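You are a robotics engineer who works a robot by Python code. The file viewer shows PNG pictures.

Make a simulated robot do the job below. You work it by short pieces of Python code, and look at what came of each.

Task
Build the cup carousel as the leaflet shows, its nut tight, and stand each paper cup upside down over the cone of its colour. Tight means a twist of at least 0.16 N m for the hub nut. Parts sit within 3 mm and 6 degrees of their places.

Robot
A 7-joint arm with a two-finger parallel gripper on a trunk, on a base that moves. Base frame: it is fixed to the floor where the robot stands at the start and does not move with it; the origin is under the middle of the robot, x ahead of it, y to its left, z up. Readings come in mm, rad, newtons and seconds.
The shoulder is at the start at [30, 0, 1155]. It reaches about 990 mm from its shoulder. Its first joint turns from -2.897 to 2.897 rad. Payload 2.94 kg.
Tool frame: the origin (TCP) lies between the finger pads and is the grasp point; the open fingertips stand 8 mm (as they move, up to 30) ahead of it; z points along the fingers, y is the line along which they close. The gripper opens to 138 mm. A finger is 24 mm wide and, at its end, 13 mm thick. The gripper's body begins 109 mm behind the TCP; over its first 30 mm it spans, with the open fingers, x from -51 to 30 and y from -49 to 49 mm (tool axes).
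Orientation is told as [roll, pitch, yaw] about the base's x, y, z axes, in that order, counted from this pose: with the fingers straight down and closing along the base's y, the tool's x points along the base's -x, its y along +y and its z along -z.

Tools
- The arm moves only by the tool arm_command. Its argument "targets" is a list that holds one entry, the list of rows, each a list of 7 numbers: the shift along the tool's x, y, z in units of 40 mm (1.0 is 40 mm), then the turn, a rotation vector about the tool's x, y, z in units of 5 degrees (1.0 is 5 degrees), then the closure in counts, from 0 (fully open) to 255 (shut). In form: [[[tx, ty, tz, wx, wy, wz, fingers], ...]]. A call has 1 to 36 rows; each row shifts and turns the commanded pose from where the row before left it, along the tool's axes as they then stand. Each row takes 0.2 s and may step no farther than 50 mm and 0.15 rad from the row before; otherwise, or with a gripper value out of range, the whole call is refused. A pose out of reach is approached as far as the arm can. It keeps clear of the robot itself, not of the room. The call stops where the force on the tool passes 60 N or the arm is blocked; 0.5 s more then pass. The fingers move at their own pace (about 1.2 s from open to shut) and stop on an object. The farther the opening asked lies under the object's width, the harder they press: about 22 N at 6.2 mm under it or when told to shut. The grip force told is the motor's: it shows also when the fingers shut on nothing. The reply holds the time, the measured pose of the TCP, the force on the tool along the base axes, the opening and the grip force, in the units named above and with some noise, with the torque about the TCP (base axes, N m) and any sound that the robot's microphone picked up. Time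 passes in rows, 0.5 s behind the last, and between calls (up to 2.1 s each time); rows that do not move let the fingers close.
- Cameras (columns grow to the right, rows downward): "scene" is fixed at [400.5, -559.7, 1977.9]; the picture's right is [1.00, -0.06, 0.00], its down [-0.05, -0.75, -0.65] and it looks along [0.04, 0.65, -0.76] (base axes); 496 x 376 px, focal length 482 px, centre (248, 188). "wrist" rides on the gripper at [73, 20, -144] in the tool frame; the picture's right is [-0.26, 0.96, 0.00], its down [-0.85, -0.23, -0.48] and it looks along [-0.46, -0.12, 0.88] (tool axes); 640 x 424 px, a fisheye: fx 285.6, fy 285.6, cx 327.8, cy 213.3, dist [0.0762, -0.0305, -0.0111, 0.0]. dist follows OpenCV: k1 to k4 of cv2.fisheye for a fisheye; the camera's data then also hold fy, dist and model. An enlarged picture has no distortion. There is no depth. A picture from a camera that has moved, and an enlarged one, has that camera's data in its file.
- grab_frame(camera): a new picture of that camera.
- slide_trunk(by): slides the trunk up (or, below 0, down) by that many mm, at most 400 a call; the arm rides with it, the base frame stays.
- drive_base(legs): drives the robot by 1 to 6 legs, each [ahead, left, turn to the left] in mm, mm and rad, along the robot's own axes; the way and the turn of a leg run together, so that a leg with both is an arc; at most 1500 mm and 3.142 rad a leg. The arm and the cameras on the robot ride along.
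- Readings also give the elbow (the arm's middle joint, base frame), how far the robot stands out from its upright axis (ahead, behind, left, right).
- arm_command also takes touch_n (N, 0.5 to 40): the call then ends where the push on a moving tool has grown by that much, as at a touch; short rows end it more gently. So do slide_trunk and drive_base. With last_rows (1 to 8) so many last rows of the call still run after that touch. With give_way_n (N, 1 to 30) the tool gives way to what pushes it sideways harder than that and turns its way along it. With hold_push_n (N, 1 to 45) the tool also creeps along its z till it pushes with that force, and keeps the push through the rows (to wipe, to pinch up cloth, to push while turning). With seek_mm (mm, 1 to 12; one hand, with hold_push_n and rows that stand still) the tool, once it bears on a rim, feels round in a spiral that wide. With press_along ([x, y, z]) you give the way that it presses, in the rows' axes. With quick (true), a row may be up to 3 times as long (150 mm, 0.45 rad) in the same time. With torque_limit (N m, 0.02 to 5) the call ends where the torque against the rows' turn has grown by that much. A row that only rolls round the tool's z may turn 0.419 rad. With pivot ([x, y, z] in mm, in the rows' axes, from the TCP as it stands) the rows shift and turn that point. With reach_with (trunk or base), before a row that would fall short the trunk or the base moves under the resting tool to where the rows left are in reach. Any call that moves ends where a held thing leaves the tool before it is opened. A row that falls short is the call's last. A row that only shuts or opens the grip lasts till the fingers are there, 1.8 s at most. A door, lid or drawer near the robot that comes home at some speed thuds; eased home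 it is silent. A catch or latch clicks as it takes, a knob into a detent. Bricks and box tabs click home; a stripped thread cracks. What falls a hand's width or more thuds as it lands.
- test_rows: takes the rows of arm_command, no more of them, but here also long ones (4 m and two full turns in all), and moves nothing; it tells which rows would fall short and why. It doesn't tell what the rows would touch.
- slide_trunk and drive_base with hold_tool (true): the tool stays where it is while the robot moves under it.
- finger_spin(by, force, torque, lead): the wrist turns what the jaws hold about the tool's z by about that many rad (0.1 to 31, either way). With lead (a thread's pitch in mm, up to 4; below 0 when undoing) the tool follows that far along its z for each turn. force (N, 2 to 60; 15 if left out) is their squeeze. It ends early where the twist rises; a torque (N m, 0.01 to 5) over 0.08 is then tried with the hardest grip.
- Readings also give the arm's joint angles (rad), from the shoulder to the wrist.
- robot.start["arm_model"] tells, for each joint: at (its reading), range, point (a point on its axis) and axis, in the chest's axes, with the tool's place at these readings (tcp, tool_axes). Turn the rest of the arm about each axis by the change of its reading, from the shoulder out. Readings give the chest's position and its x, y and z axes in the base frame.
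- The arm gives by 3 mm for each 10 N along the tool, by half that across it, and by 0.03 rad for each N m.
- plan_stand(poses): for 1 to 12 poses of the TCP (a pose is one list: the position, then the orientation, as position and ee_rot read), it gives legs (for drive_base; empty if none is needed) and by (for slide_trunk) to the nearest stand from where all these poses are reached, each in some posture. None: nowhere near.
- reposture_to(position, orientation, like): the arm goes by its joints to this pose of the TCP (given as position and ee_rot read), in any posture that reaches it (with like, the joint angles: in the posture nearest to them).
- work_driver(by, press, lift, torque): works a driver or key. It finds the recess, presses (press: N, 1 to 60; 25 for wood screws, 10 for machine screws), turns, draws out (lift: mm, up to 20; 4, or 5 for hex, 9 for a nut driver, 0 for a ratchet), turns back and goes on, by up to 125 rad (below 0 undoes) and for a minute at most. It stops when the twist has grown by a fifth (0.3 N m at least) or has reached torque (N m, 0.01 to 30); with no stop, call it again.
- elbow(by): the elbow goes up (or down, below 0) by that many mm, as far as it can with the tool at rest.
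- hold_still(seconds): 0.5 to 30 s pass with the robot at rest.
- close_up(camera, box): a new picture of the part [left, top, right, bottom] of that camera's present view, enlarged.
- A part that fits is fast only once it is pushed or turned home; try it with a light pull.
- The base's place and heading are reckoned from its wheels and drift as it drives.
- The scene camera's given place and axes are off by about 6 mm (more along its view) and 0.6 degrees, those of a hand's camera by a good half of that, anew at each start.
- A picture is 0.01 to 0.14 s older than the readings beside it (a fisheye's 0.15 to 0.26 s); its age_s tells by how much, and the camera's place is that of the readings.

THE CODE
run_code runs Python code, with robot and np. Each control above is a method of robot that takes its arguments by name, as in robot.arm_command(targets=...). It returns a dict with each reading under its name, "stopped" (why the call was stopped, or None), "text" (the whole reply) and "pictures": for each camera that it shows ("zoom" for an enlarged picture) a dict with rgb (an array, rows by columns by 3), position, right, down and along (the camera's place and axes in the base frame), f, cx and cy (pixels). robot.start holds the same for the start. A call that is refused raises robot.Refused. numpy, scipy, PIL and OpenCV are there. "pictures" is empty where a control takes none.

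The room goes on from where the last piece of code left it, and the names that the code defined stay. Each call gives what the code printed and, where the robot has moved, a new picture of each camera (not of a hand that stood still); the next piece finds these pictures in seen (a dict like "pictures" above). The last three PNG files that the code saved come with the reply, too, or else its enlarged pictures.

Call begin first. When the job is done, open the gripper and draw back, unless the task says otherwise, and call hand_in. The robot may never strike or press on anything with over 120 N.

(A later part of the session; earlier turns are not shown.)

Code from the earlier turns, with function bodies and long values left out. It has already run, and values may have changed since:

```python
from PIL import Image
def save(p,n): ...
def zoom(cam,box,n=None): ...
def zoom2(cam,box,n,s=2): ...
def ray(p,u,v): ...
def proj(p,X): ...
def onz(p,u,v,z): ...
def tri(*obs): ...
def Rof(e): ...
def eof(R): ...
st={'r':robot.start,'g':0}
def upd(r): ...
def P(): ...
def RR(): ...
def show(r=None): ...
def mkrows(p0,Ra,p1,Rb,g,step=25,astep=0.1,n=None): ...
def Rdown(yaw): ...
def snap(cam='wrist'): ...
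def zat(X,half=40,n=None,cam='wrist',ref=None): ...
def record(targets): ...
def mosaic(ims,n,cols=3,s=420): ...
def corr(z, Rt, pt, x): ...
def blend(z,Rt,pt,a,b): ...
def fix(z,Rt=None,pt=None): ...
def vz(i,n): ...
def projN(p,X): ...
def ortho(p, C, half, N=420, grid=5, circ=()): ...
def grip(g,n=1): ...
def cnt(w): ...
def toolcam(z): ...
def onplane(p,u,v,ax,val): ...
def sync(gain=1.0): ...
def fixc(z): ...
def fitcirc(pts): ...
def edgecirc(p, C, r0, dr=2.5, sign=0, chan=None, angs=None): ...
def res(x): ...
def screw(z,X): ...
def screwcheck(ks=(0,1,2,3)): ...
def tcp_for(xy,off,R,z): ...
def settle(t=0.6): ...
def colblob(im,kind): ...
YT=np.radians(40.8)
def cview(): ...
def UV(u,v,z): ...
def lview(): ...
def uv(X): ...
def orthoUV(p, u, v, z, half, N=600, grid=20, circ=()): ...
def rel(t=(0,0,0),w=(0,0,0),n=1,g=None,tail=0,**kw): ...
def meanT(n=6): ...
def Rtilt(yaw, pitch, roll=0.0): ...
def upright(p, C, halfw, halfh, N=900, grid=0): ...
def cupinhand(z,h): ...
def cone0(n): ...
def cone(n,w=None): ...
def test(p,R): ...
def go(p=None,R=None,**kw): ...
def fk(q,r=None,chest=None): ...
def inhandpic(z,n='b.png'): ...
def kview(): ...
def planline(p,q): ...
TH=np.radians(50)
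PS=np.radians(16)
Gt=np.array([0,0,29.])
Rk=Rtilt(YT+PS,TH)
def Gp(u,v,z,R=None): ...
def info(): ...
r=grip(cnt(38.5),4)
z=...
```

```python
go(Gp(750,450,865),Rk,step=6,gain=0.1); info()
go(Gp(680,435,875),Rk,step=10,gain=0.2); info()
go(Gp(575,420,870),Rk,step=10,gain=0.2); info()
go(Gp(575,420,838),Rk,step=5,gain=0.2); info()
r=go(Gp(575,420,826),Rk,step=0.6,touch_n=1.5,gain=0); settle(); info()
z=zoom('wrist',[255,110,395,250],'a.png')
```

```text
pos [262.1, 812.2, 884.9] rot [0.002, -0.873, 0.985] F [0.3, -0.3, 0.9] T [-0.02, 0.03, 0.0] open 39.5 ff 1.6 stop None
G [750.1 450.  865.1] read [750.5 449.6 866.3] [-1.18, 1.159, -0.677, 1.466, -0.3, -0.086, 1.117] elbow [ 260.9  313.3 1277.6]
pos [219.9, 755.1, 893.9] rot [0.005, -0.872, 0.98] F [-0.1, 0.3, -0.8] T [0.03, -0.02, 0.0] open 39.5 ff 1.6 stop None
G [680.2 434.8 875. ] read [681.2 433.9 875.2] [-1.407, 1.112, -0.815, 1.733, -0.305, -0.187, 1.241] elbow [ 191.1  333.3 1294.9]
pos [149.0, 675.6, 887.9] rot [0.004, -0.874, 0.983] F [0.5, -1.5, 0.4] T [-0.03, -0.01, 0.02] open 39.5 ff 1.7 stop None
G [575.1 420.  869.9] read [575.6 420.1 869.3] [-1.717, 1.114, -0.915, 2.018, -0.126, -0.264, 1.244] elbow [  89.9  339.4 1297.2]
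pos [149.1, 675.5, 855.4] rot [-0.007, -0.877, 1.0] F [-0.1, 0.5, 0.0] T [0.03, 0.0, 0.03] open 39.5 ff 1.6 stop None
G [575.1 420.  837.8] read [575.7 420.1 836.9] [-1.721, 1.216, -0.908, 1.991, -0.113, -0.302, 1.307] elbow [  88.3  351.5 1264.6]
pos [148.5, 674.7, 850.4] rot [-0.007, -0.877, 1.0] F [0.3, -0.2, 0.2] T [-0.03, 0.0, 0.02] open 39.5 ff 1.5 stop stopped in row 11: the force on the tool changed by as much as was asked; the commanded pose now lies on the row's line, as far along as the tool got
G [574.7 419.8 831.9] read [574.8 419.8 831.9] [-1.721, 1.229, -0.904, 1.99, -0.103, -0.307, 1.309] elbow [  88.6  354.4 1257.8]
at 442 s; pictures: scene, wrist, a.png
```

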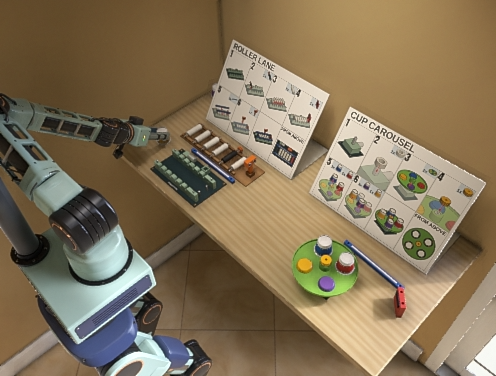

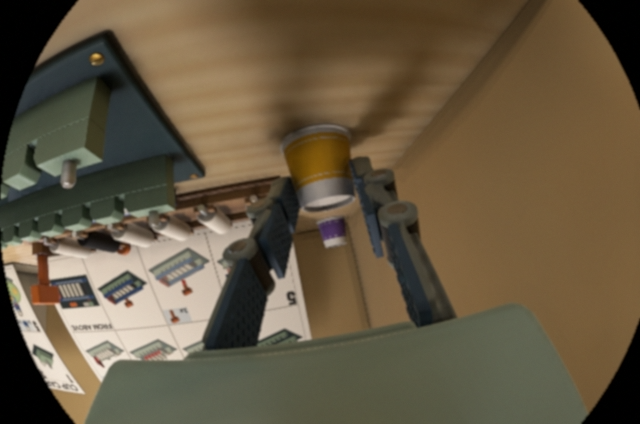

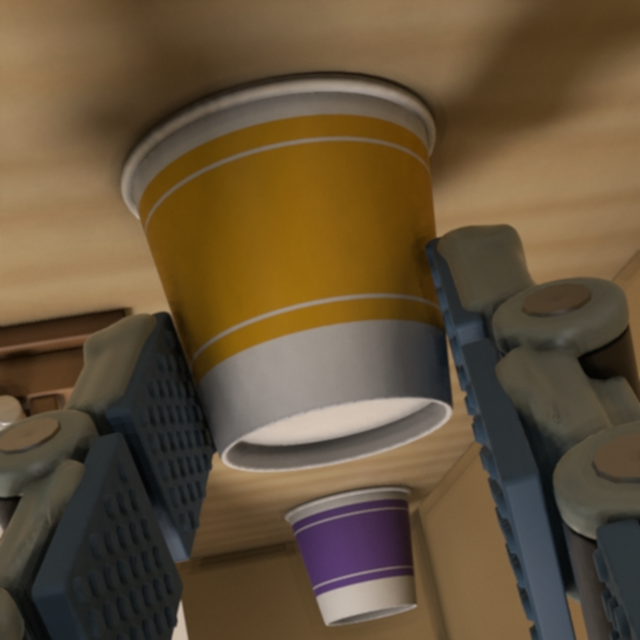

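```python
grip(cnt(49))
go(Gp(575,420,900),Rk,step=6,gain=0.3); info()
go(Gp(700,440,900),Rk,g=cnt(46),step=12,gain=0.3); info()
go(Gp(800,458,890),Rk,step=6,touch_n=2,gain=0.3); settle(); info()
z=fixc(zoom('wrist',[255,90,395,230],'a.png'))
Image.fromarray(np.hstack([orthoUV(z,874,467,zz,45,N=600,grid=5,circ=(r_,)) for zz,r_ in ((846,17.9),(801.5,25.6))])).save('b.png')
zoom2('scene',[130,45,250,145],'c.png')
```

```text
pos [148.2, 674.9, 918.8] rot [0.004, -0.873, 0.991] F [0.3, -0.8, -0.4] T [0.01, -0.01, -0.01] open 48.9 ff 0.0 stop None
G [574.9 420.1 900. ] read [574.5 420.3 900.2] [-1.728, 1.023, -0.941, 2.044, -0.188, -0.232, 1.234] elbow [  89.6  328.2 1324.7]
pos [231.1, 771.1, 919.4] rot [0.006, -0.871, 0.983] F [-0.9, -0.1, 0.3] T [0.02, 0.04, -0.03] open 45.9 ff 0.0 stop None
G [700.  439.6 900.2] read [700.1 438.8 900.7] [-1.326, 1.04, -0.757, 1.677, -0.314, -0.124, 1.152] elbow [ 212.6  315.5 1317.1]
pos [294.9, 851.4, 908.8] rot [0.006, -0.871, 0.983] F [0.4, 0.5, 0.1] T [0.0, 0.01, 0.02] open 45.9 ff 0.1 stop None
G [800.3 458.  890. ] read [800.8 457.9 890.1] [-0.997, 1.14, -0.522, 1.264, -0.396, 0.049, 1.052] elbow [ 311.8  279.8 1280.3]
at 454 s; pictures: scene, wrist, a.png, b.png, c.png
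```

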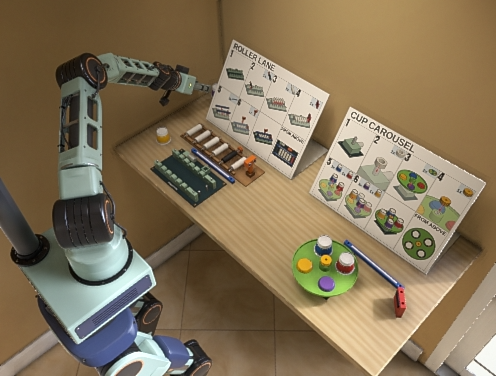

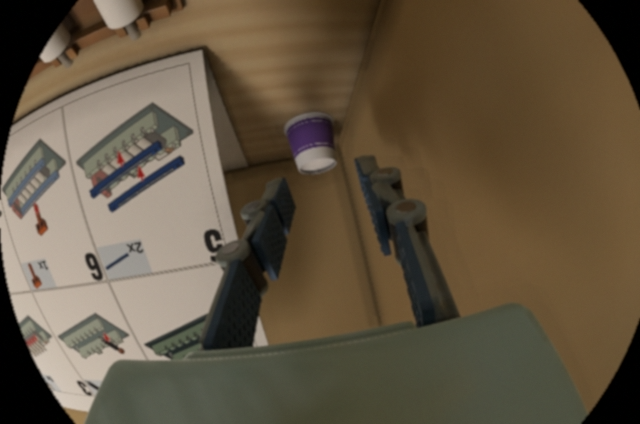

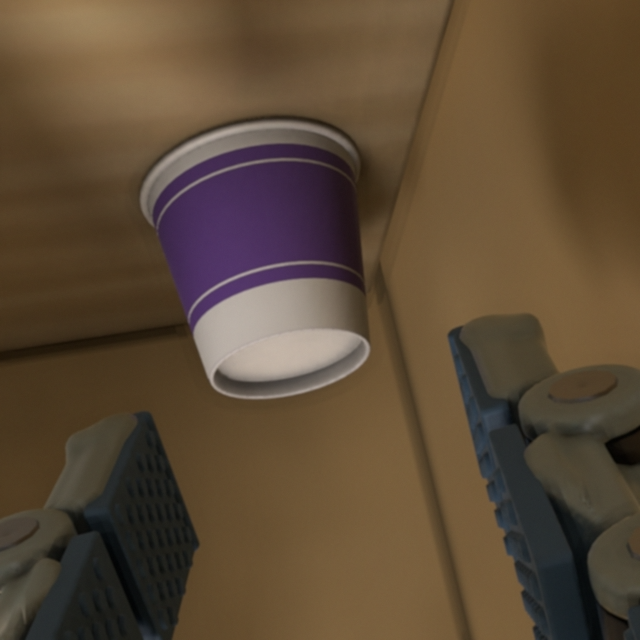

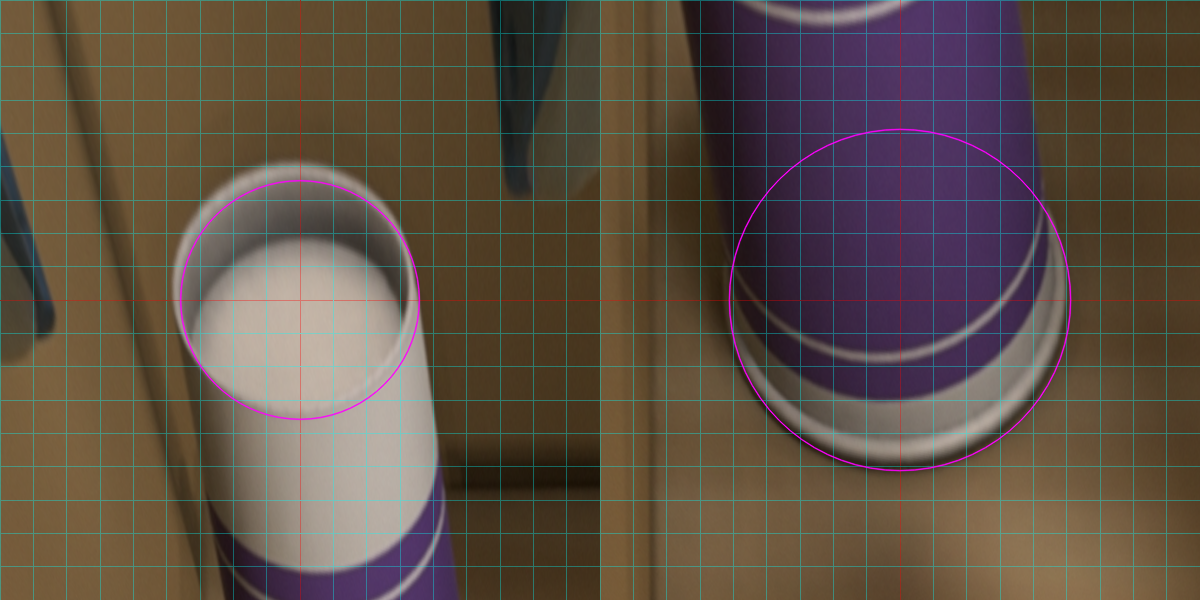

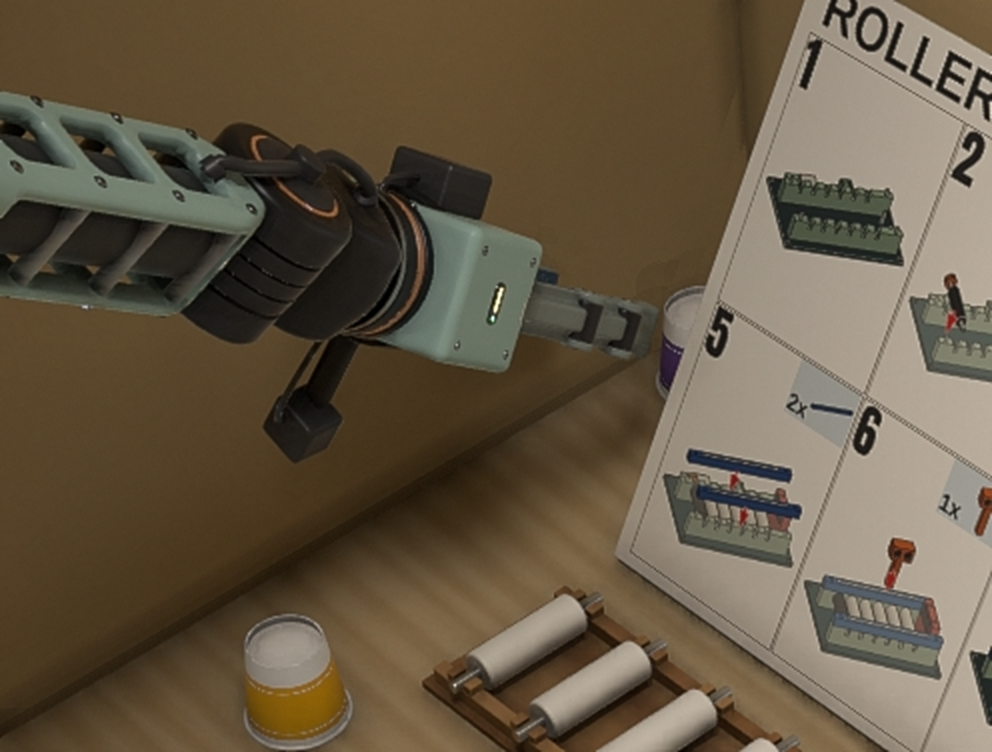

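```python
r=go(Gp(830,464,872),Rk,step=3,touch_n=1.5,gain=0.1); info()
if not r['stopped']:
    r=go(Gp(874,465,864),Rk,step=2,touch_n=1.5,gain=0.1); settle(); info()
z=fixc(zoom('wrist',[255,90,395,230],'a.png'))
Image.fromarray(np.hstack([orthoUV(z,875,467.7,zz,45,N=600,grid=5,circ=(r_,)) for zz,r_ in ((846,17.9),(801.5,25.6))])).save('b.png')
zoom2('scene',[150,45,260,135],'c.png')
```

```text
pos [312.7, 876.8, 888.7] rot [0.006, -0.871, 0.981] F [0.4, 0.1, -0.5] T [0.01, 0.06, 0.02] open 45.9 ff 0.1 stop None
G [830.1 464.1 871.8] read [831.  465.5 870. ] [-0.904, 1.227, -0.447, 1.087, -0.407, 0.112, 1.014] elbow [ 342.1  272.8 1248.7]
pos [345.8, 905.3, 880.1] rot [-0.004, -0.873, 0.993] F [-0.5, 1.4, 0.1] T [0.03, 0.0, 0.01] open 45.9 ff 0.0 stop None
G [874.1 465.  863.7] read [874.6 465.2 861.3] [-0.738, 1.326, -0.255, 0.822, -0.552, 0.237, 0.976] elbow [ 381.   239.5 1209.4]
at 462 s; pictures: scene, wrist, a.png, b.png, c.png
```

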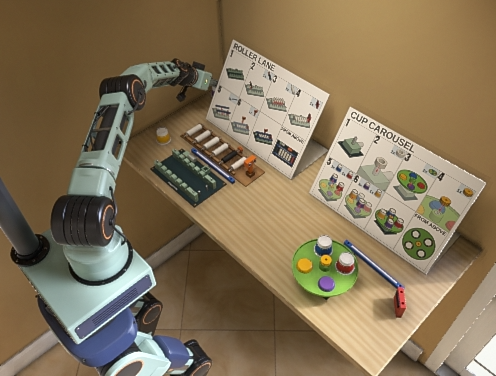

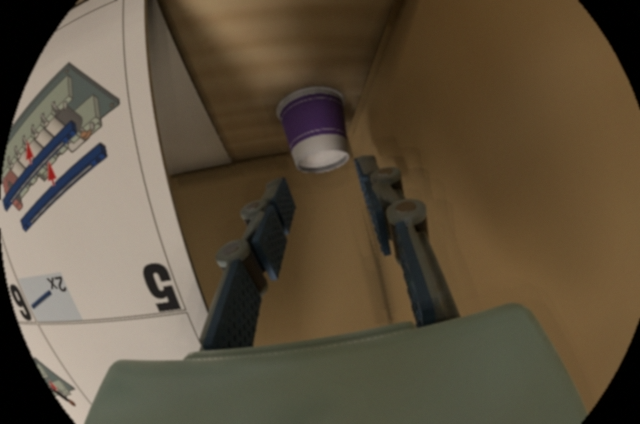

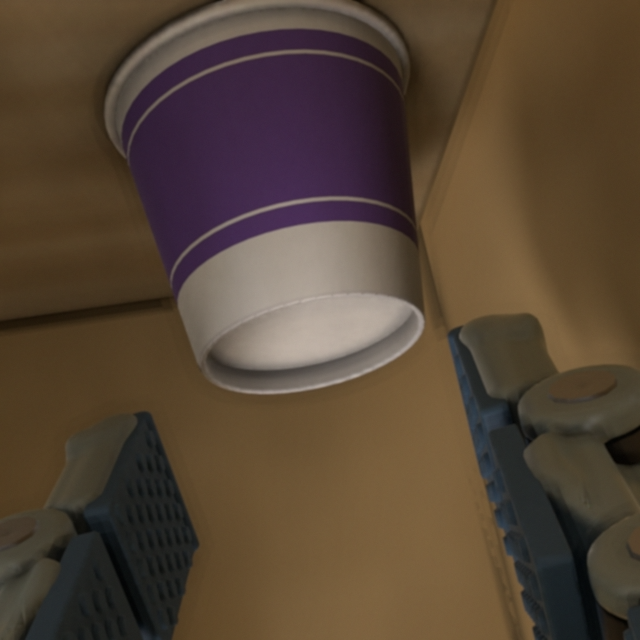

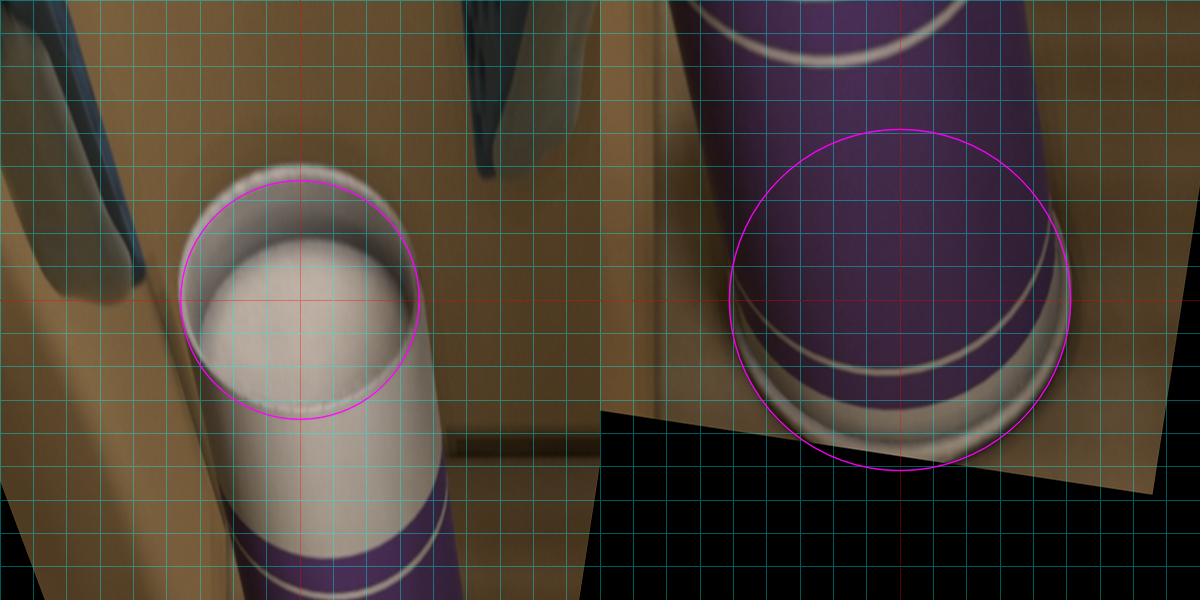

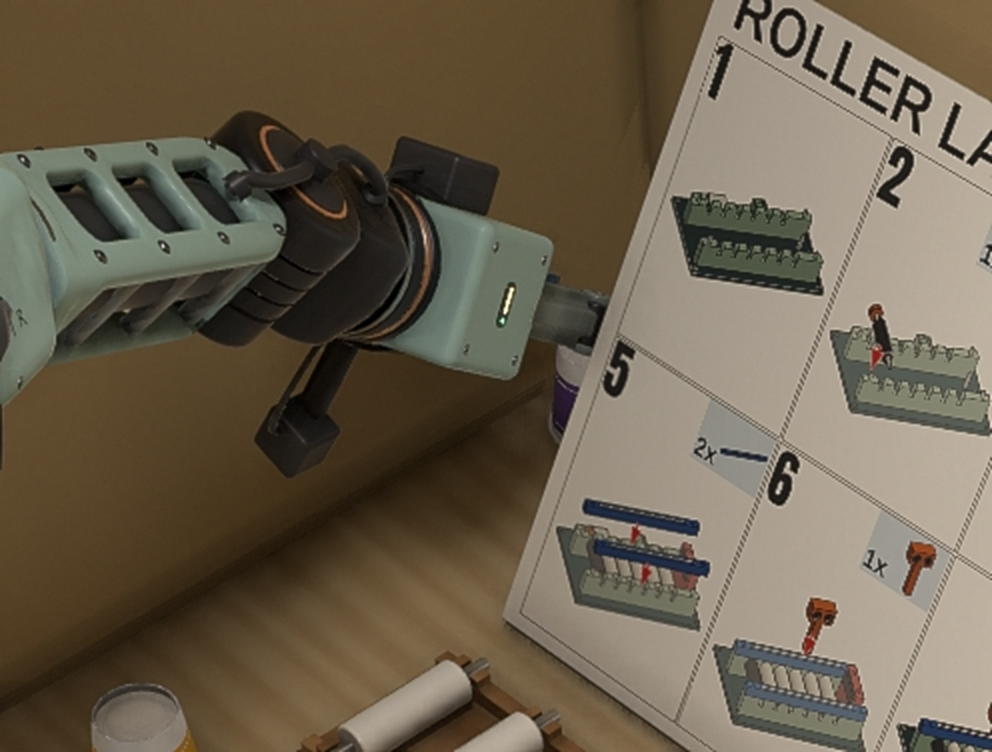

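```python
print(test(Gp(875,466.7,831),Rk))
r=go(Gp(875,466.7,858),Rk,step=1,touch_n=1.5,gain=0); info()
if not r['stopped']:
    r=go(Gp(875,466.7,831),Rk,step=1,touch_n=1.5,gain=0); settle(); info(); print(st['r']['mean force'])
z=fixc(zoom('wrist',[255,110,395,250],'a.png'))
zoom2('scene',[150,55,260,145],'c.png')
```

```text
every row is in reach
pos [343.8, 906.6, 876.2] rot [-0.004, -0.873, 0.993] F [0.2, 0.1, 0.5] T [0.02, 0.0, -0.01] open 45.9 ff 0.1 stop None
G [875.  466.7 858. ] read [874.  467.7 857.6] [-0.74, 1.344, -0.253, 0.801, -0.55, 0.243, 0.976] elbow [ 383.5  242.4 1202.9]
pos [343.7, 904.0, 847.6] rot [-0.004, -0.873, 0.993] F [0.3, -1.2, -0.4] T [0.0, 0.0, -0.02] open 45.9 ff 0.1 stop None
G [875.  466.7 831. ] read [872.3 465.8 829.2] [-0.747, 1.403, -0.286, 0.768, -0.543, 0.222, 1.007] elbow [ 381.7  241.4 1182.7]
[0.15, -0.04, 0.14]
at 470 s; pictures: scene, wrist, a.png, c.png
```

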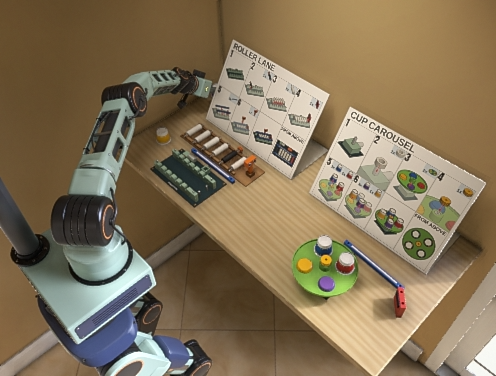

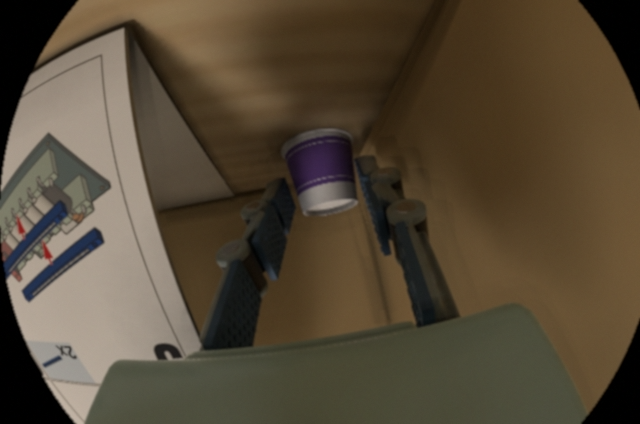

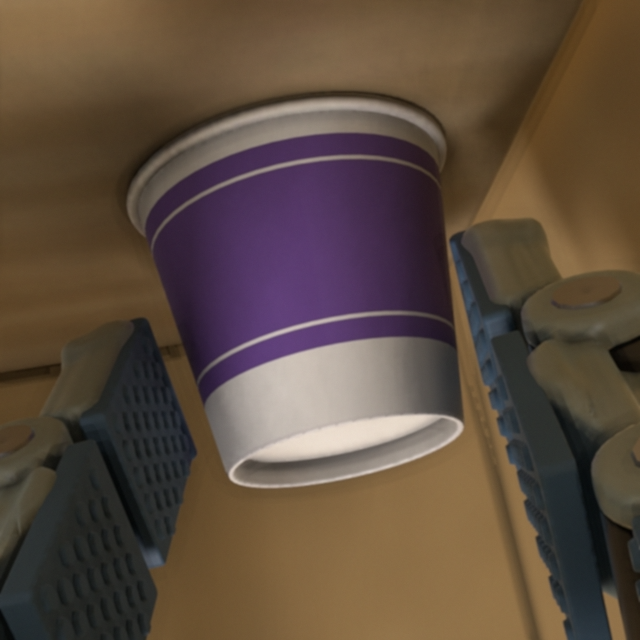

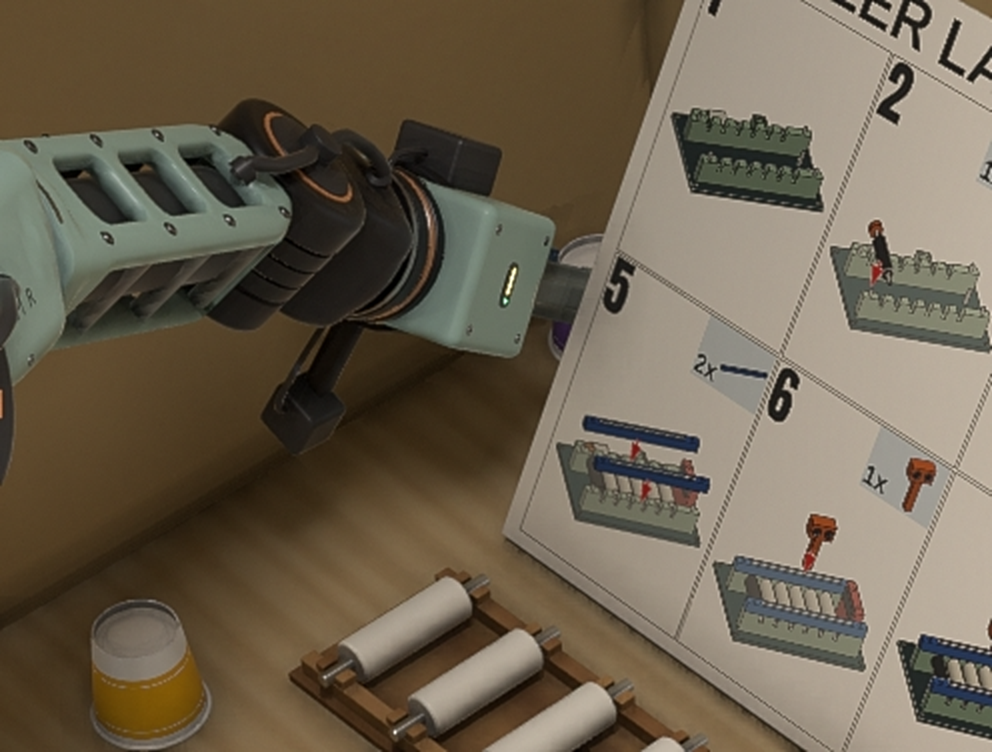

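```python
r=grip(cnt(39.0),4); show()
zk0=zoom('wrist',[255,110,395,250],'b.png')
if r['finger_force']>0.8:
    go(Gp(875,465.5,843),Rk,step=2,gain=0); settle(); show()
    z=zoom('wrist',[255,110,395,250],'a.png')
```

```text
pos [343.7, 904.0, 847.8] rot [-0.004, -0.873, 0.993] F [-0.5, -1.1, 0.1] T [-0.02, -0.04, 0.0] open 39.4 ff 1.9 stop None
pos [346.4, 903.7, 859.7] rot [-0.004, -0.873, 0.993] F [0.0, 0.4, -1.0] T [0.01, -0.01, 0.0] open 39.4 ff 1.0 stop None
pos [346.3, 903.7, 859.5] rot [-0.004, -0.873, 0.993] F [0.4, 0.2, -0.3] T [-0.01, -0.02, -0.02] open 39.4 ff 0.7 stop None
at 474 s; pictures: scene, wrist, b.png, a.png
```

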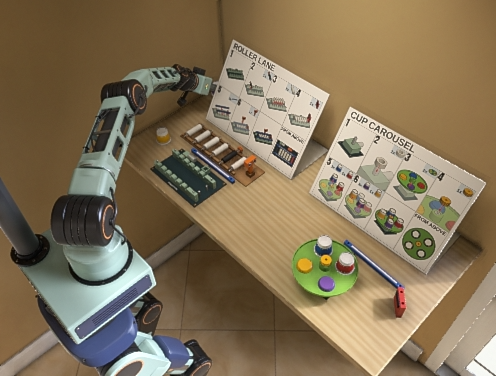

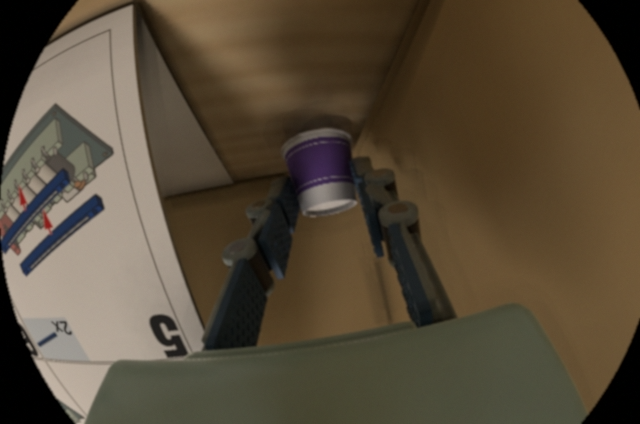

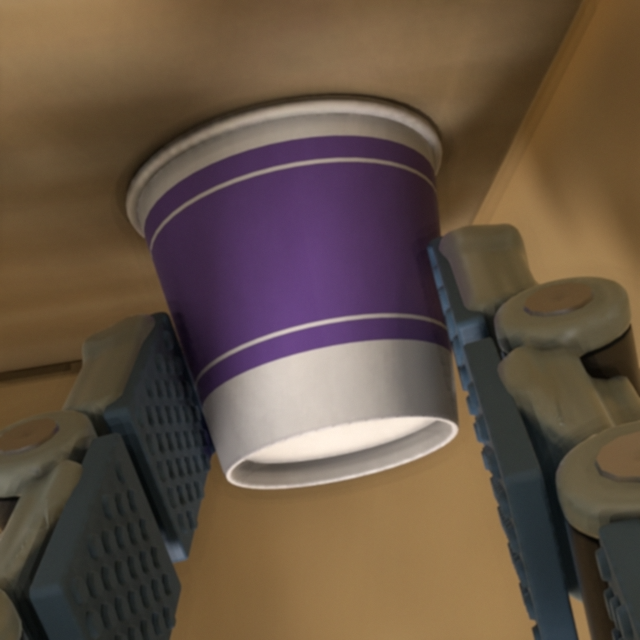

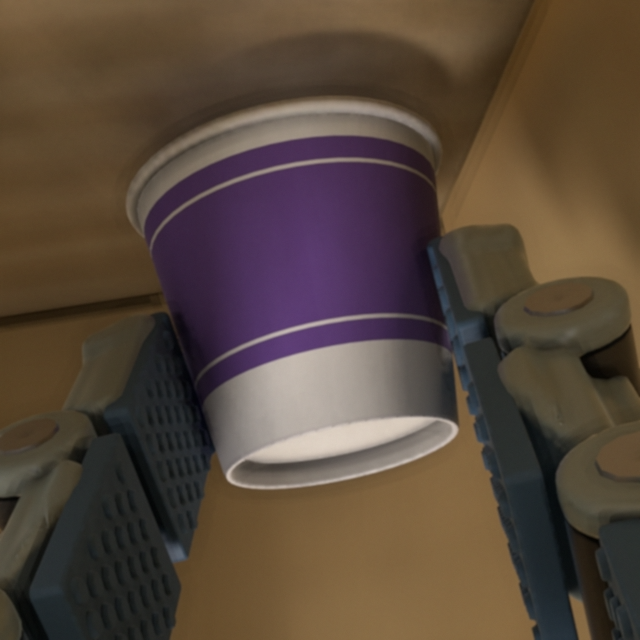

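```python
r=go(Gp(868,464.5,862),Rk,step=3,touch_n=2,gain=0); info()
if not r['stopped']: r=go(Gp(790,460,880),Rk,step=4,touch_n=2,gain=0.2); info()
if not r['stopped']:
    go(Gp(700,440,897),Rk,step=8,gain=0.2); info()
    z=zoom('wrist',[255,110,395,250],'b.png')
    go(Gp(600,415,897),Rk,step=8,gain=0.2); info()
    print(test(Gp(497,405,897),Rk),test(Gp(497,405,828),Rk))
    settle(); z=zoom('wrist',[255,110,395,250],'a.png')
```

```text
pos [339.6, 899.4, 878.9] rot [-0.004, -0.874, 0.994] F [-0.3, -1.1, -1.0] T [0.01, 0.03, -0.04] open 39.4 ff 0.8 stop None
G [868.  464.5 862. ] read [866.2 465.  860.3] [-0.768, 1.311, -0.293, 0.873, -0.541, 0.208, 1.002] elbow [ 374.7  246.7 1214. ]
pos [284.9, 844.8, 897.6] rot [-0.002, -0.874, 0.994] F [0.8, -0.5, -0.8] T [0.04, -0.03, 0.02] open 39.4 ff 1.2 stop None
G [789.8 459.9 879.8] read [789.1 459.5 879. ] [-1.045, 1.155, -0.567, 1.302, -0.464, 0.016, 1.166] elbow [ 299.3  291.7 1272.2]
pos [229.1, 769.7, 914.5] rot [-0.004, -0.874, 0.994] F [-0.6, -0.3, 0.1] T [0.03, 0.02, -0.01] open 39.4 ff 0.8 stop None
G [699.6 439.8 896.8] read [697.8 439.  895.9] [-1.342, 1.059, -0.775, 1.682, -0.342, -0.136, 1.196] elbow [ 209.2  319.6 1313.3]
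pos [170.3, 686.2, 916.5] rot [-0.004, -0.874, 0.994] F [0.5, -0.1, -1.4] T [0.0, -0.01, 0.02] open 39.4 ff 0.7 stop None
G [599.7 414.8 897.2] read [598.7 414.2 897.9] [-1.653, 1.033, -0.922, 2.005, -0.213, -0.246, 1.222] elbow [ 114.1  329.5 1321.8]
every row is in reach every row is in reach
at 487 s; pictures: scene, wrist, b.png, a.png
```

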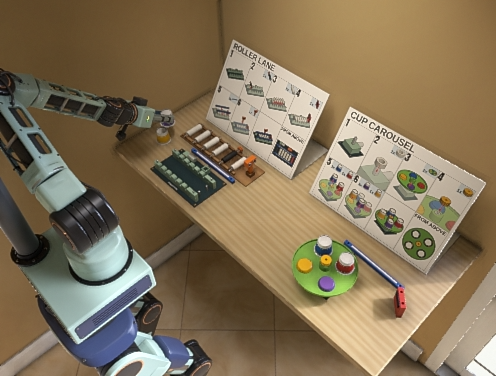

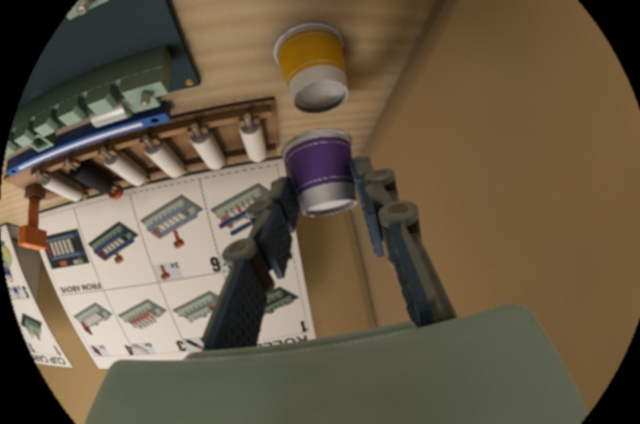

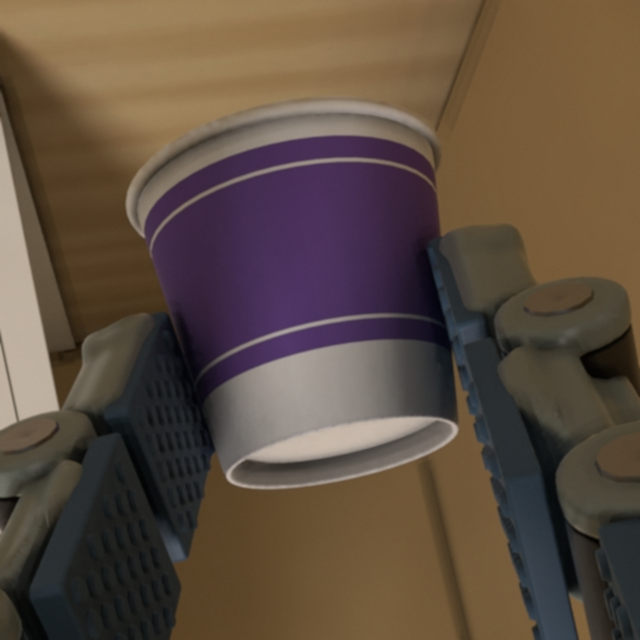

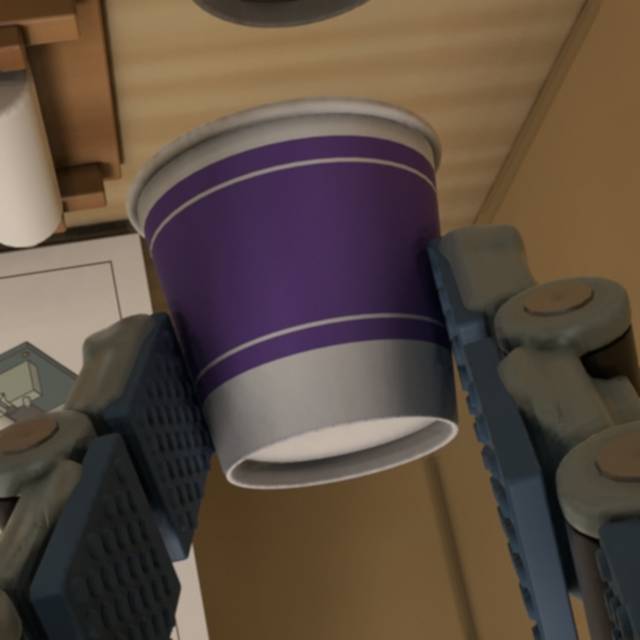

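```python
go(Gp(497,412,897),Rk,step=8,gain=0.2); info()
go(Gp(497,412,837),Rk,step=5,gain=0.2); info()
r=go(Gp(497,412,824),Rk,step=0.6,touch_n=1.5,gain=0); settle(); info()
z=zoom('wrist',[255,110,395,250],'a.png')
```

```text
pos [92.9, 616.9, 915.8] rot [-0.003, -0.873, 0.993] F [-0.6, 0.2, 0.2] T [-0.01, 0.01, -0.01] open 39.4 ff 1.6 stop None
G [496.6 412.1 897. ] read [494.8 412.4 897.2] [-1.874, 0.923, -0.862, 2.197, 0.492, -0.246, 0.62] elbow [  46.9  303.8 1356.3]
pos [95.4, 617.8, 856.0] rot [-0.003, -0.873, 0.993] F [0.3, 0.7, -1.0] T [-0.01, 0.02, -0.01] open 39.4 ff 1.0 stop None
G [497.1 411.9 837.1] read [497.3 411.4 837.4] [-1.798, 1.059, -0.744, 2.147, 0.527, -0.34, 0.672] elbow [  61.2  331.4 1306.8]
pos [93.6, 618.2, 848.7] rot [-0.003, -0.873, 0.993] F [0.3, 0.7, 1.0] T [0.02, 0.01, 0.02] open 39.4 ff 1.6 stop stopped in row 14: the force on the tool changed by as much as was asked; the commanded pose now lies on the row's line, as far along as the tool got
G [496.2 412.9 830.1] read [497.8 411.3 829.7] [-1.791, 1.077, -0.73, 2.142, 0.534, -0.353, 0.679] elbow [  65.7  334.9 1301.7]
at 497 s; pictures: scene, wrist, a.png
```

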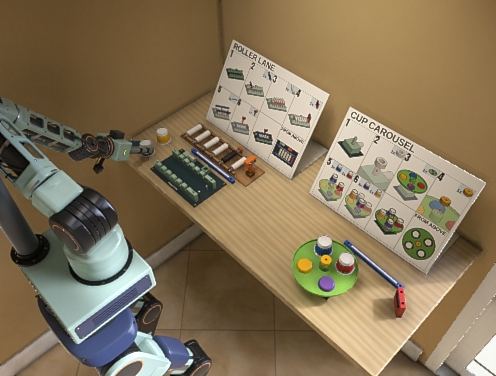

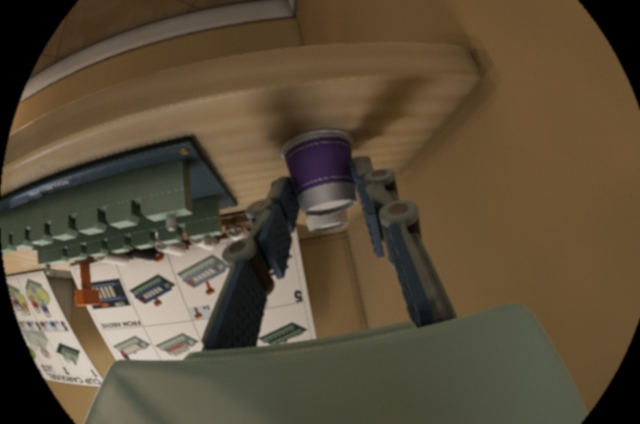

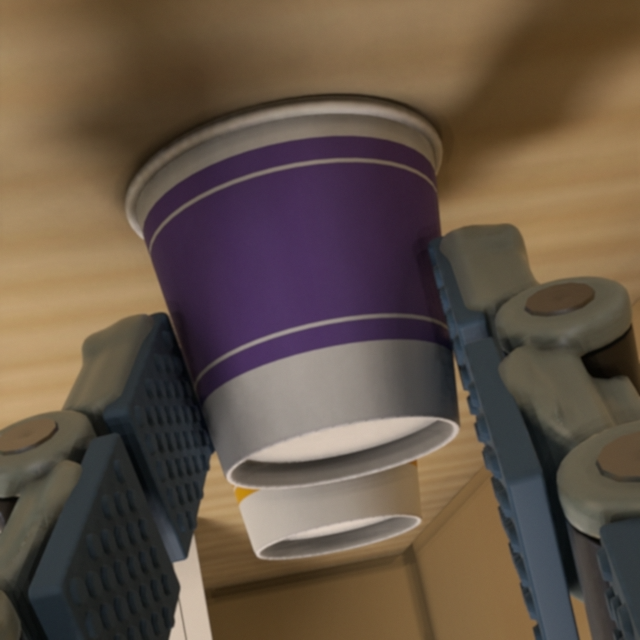

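```python
grip(cnt(50))
go(Gp(497,412,900),Rk,step=6,gain=0.3); info()
go(Gp(560,370,990),Rk,step=12,gain=0.3); info()
q0=np.array(st['r']['joint angles']); q1=np.array([-0.65,0.5,0.0,1.65,0.0,1.0,0.65])
for s in np.linspace(0,1,7):
    f=fk(q0+(q1-q0)*s); print(uv(f[0]),eof(f[1]).round(2),'elbow',uv(f[2][3]),'wrist',uv(f[2][5]))
```

```text
pos [96.4, 616.3, 917.6] rot [-0.002, -0.873, 0.994] F [0.1, -0.2, -0.3] T [-0.01, -0.02, 0.01] open 49.5 ff 0.0 stop None
G [497.  411.3 899.7] read [497.  409.7 899. ] [-1.869, 0.911, -0.859, 2.201, 0.506, -0.246, 0.593] elbow [  48.3  301.5 1359.3]
pos [170.5, 627.2, 1008.3] rot [-0.003, -0.871, 0.992] F [-0.2, 0.4, 0.6] T [-0.01, 0.01, 0.01] open 49.5 ff 0.1 stop None
G [560.1 369.8 989.9] read [560.2 369.4 989.6] [-1.744, 0.642, -0.969, 2.217, 0.314, -0.175, 0.449] elbow [  97.2  242.9 1431.7]
[ 539.2  363.8 1008. ] [-0.   -0.87  0.99] elbow [  98.6  241.7 1431.4] wrist [ 338.7  306.8 1182.7]
[533.1 360.2 969.8] [ 0.02 -0.68  0.93] elbow [ 137.4  236.4 1434.3] wrist [ 367.7  319.6 1181.9]
[524.5 356.5 948.7] [ 0.02 -0.5   0.87] elbow [ 173.4  224.5 1437.5] wrist [ 397.6  329.3 1187.7]
[517.3 351.9 944.8] [ 0.03 -0.34  0.83] elbow [ 205.4  206.8 1441.2] wrist [ 428.5  334.8 1201.3]
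[513.7 344.6 956.7] [ 0.02 -0.2   0.78] elbow [ 232.7  184.3 1445.2] wrist [ 460.   334.9 1223.1]
[514.7 332.3 982.3] [ 0.01 -0.09  0.74] elbow [ 254.5  158.1 1449.5] wrist [ 491.4  328.5 1253.2]
[ 519.5  313.1 1019.2] [-0.01  0.01  0.7 ] elbow [ 270.5  129.4 1454.2] wrist [ 521.2  314.5 1291.2]
at 503 s; pictures: scene, wrist
```

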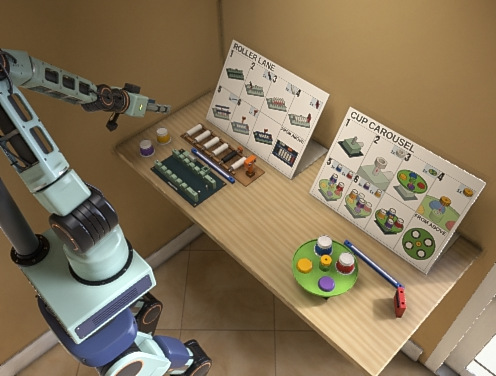

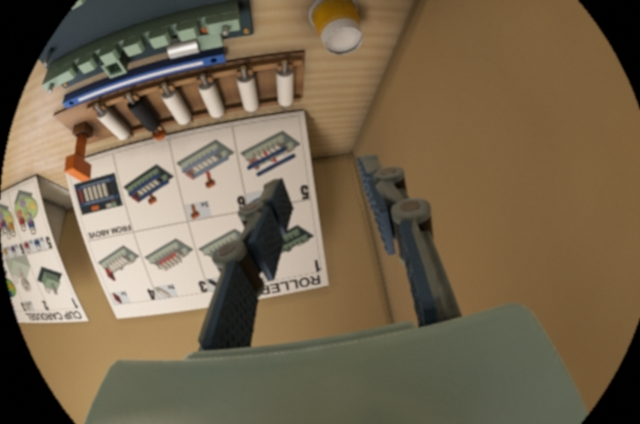

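```python
ok=True
for s in (0.25,0.6,1.0):
    q=q0+(q1-q0)*s; f=fk(q)
    try:
        r=upd(robot.reposture_to(position=[float(x) for x in f[0]],orientation=[float(x) for x in eof(f[1])],like=[float(x) for x in q])); sync()
        print(r['joint angles'],uv(P()),r['stopped'],r['wrist_force'])
        if r['stopped']: ok=False; break
    except robot.Refused as e: print('refused',e); ok=False; break
if ok:
    go(UV(555,395,950),Rdown(YT),g=cnt(60),step=15); w=lview()
    z=fixc(zat(UV(497,412,826),50,ref=w)); z2=fixc(zat(UV(575,420,826),50,ref=w))
    mosaic([orthoUV(z,497,412,zz,35,N=600,grid=5,circ=(17.9,25.6)) for zz in (846,801.5)]+[orthoUV(z2,575,420,zz,35,N=600,grid=5,circ=(17.9,25.6)) for zz in (846,801.5)],'a.png',2,600)
```

```text
[-1.478, 0.611, -0.735, 2.077, 0.291, 0.119, 0.452] [528.7 357.9 956.6] None [-0.7, 0.5, 0.8]
[-1.098, 0.559, -0.398, 1.883, 0.136, 0.518, 0.56] [515.6 348.8 949.3] None [-0.6, -0.3, -0.4]
[-0.649, 0.499, 0.002, 1.649, -0.003, 0.998, 0.651] [ 520.1  313.9 1021.2] None [-0.2, 0.4, 0.3]
pos [162.0, 662.0, 950.0] rot [0.004, 0.007, 0.709] F [0.5, 0.1, 0.5] T [0.03, 0.02, 0.0] open 60.0 ff 0.1 stop None
at 509 s; pictures: scene, wrist, a.png
```

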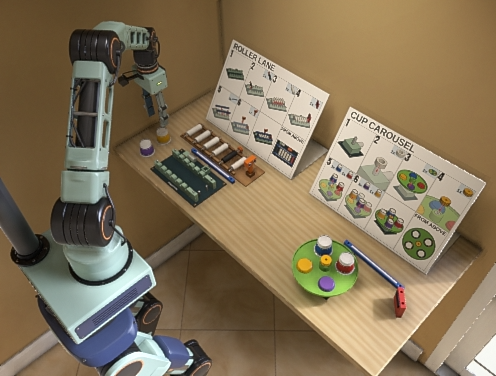

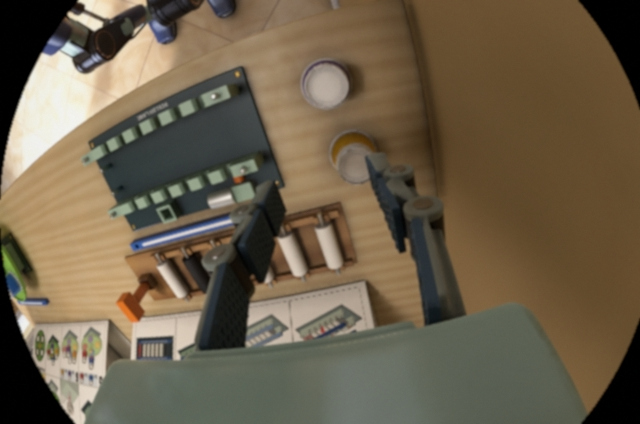

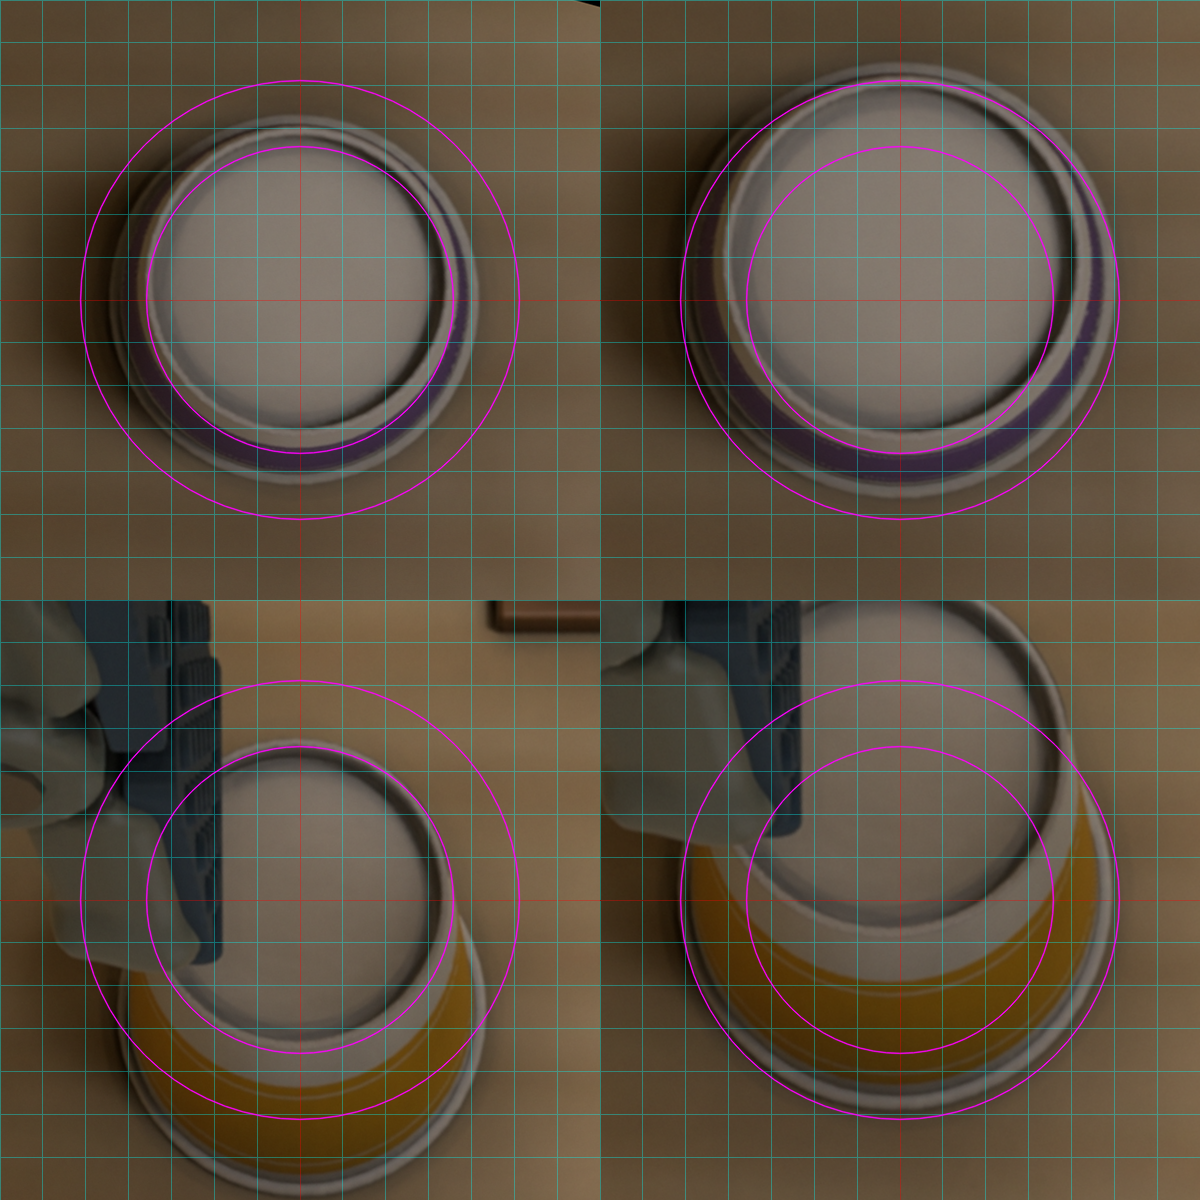

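```python
PC=UV(499.3,412.2,846);Rd=Rdown(YT)
go([PC[0],PC[1],900],Rd,step=12,gain=0.2)
r=go([PC[0],PC[1],857],Rd,step=3,touch_n=2,gain=0.1); settle()
z=zoom('wrist',[265,125,385,245],'a.png'); print(cupinhand(z,10.8)); inhandpic(z)
```

```text
pos [109.8, 636.3, 899.3] rot [0.003, 0.005, 0.707] F [-0.1, -0.9, -0.6] T [-0.01, -0.01, 0.02] open 60.0 ff 0.0 stop None
pos [109.2, 638.1, 855.4] rot [-0.002, 0.0, 0.708] F [-0.4, 0.2, 1.0] T [-0.02, 0.01, 0.0] open 60.0 ff 0.1 stop None
((array([ 3.83, -0.86, 10.8 ]), np.float64(21.04), 0.15, 28), (array([ 0.89,  0.96, 55.3 ]), np.float64(25.49), 0.03, 36))
at 515 s; pictures: scene, wrist, a.png, b.png
```

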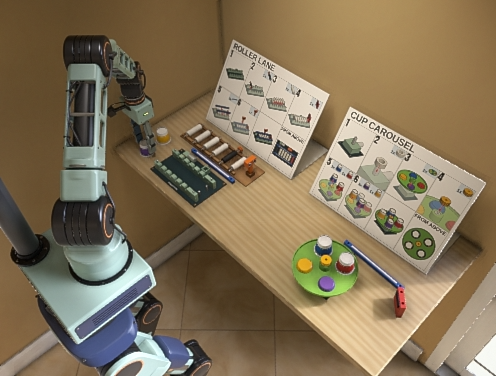

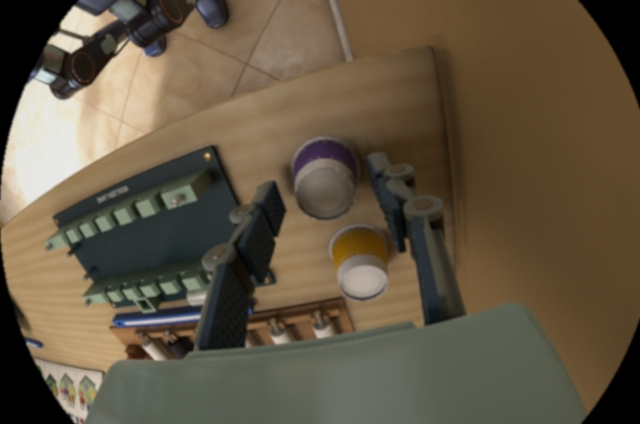

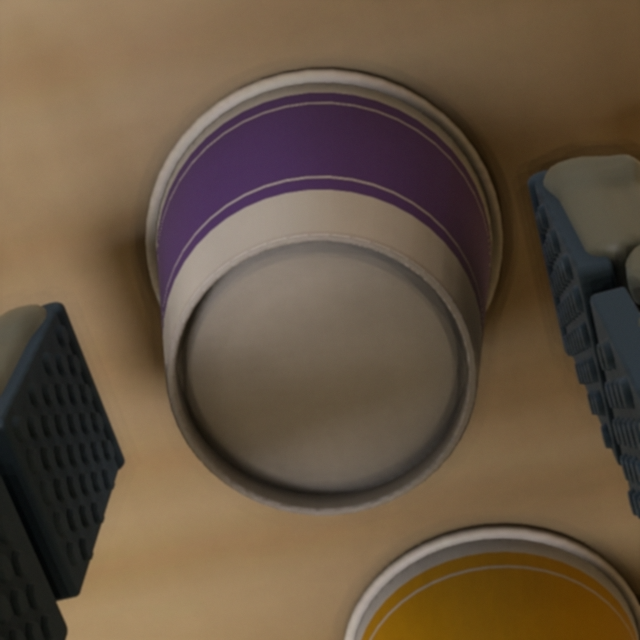

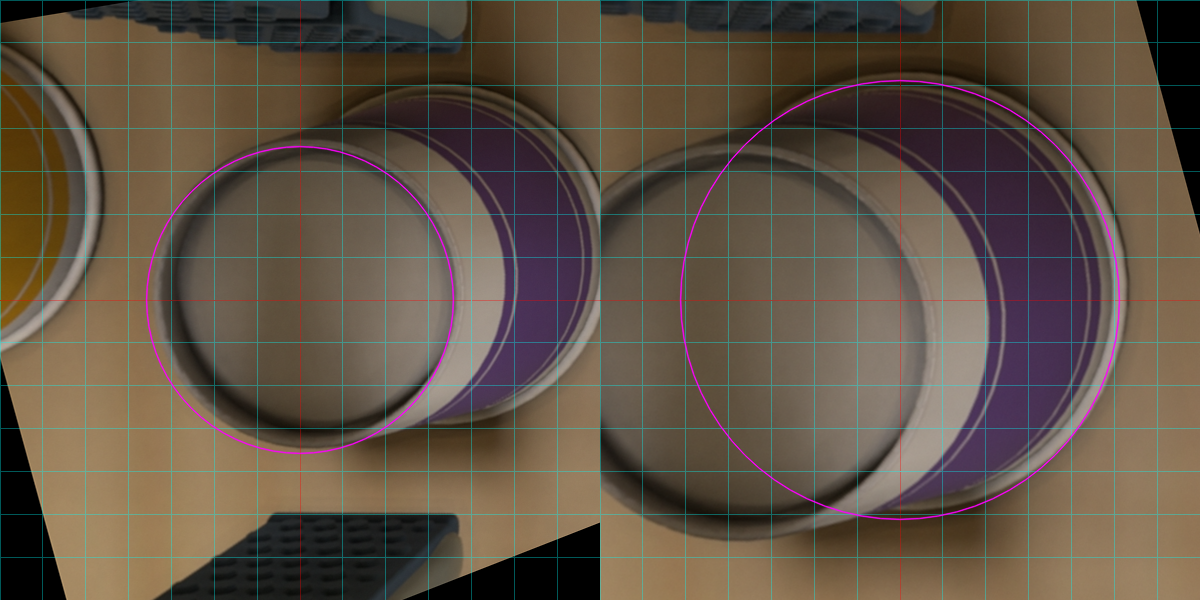

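```python
rel((0.9,0.8,0))
grip(cnt(46)); r=grip(cnt(39.1),3); show()
go(st['pc']+[0,0,15],step=4,gain=0.1); settle(); show()
z=zoom('wrist',[265,125,385,245],'a.png'); inhandpic(z); print(cupinhand(z,10.8))
```

```text
pos [107.6, 638.1, 855.2] rot [-0.002, -0.002, 0.708] F [0.2, 0.1, 0.1] T [-0.01, -0.02, 0.03] open 39.7 ff 1.4 stop None
pos [107.7, 637.8, 871.1] rot [-0.002, -0.002, 0.708] F [0.4, -0.3, 0.8] T [0.0, -0.03, -0.01] open 39.0 ff 1.3 stop None
pos [107.7, 637.7, 870.9] rot [-0.002, -0.002, 0.708] F [0.1, -0.5, 0.7] T [-0.01, -0.01, 0.01] open 39.7 ff 1.4 stop None
((array([-4.53, -0.87, 10.8 ]), np.float64(14.9), 0.41, 29), (array([ 1.35,  0.13, 55.3 ]), np.float64(24.45), 0.04, 40))
at 519 s; pictures: scene, wrist, a.png, b.png
```

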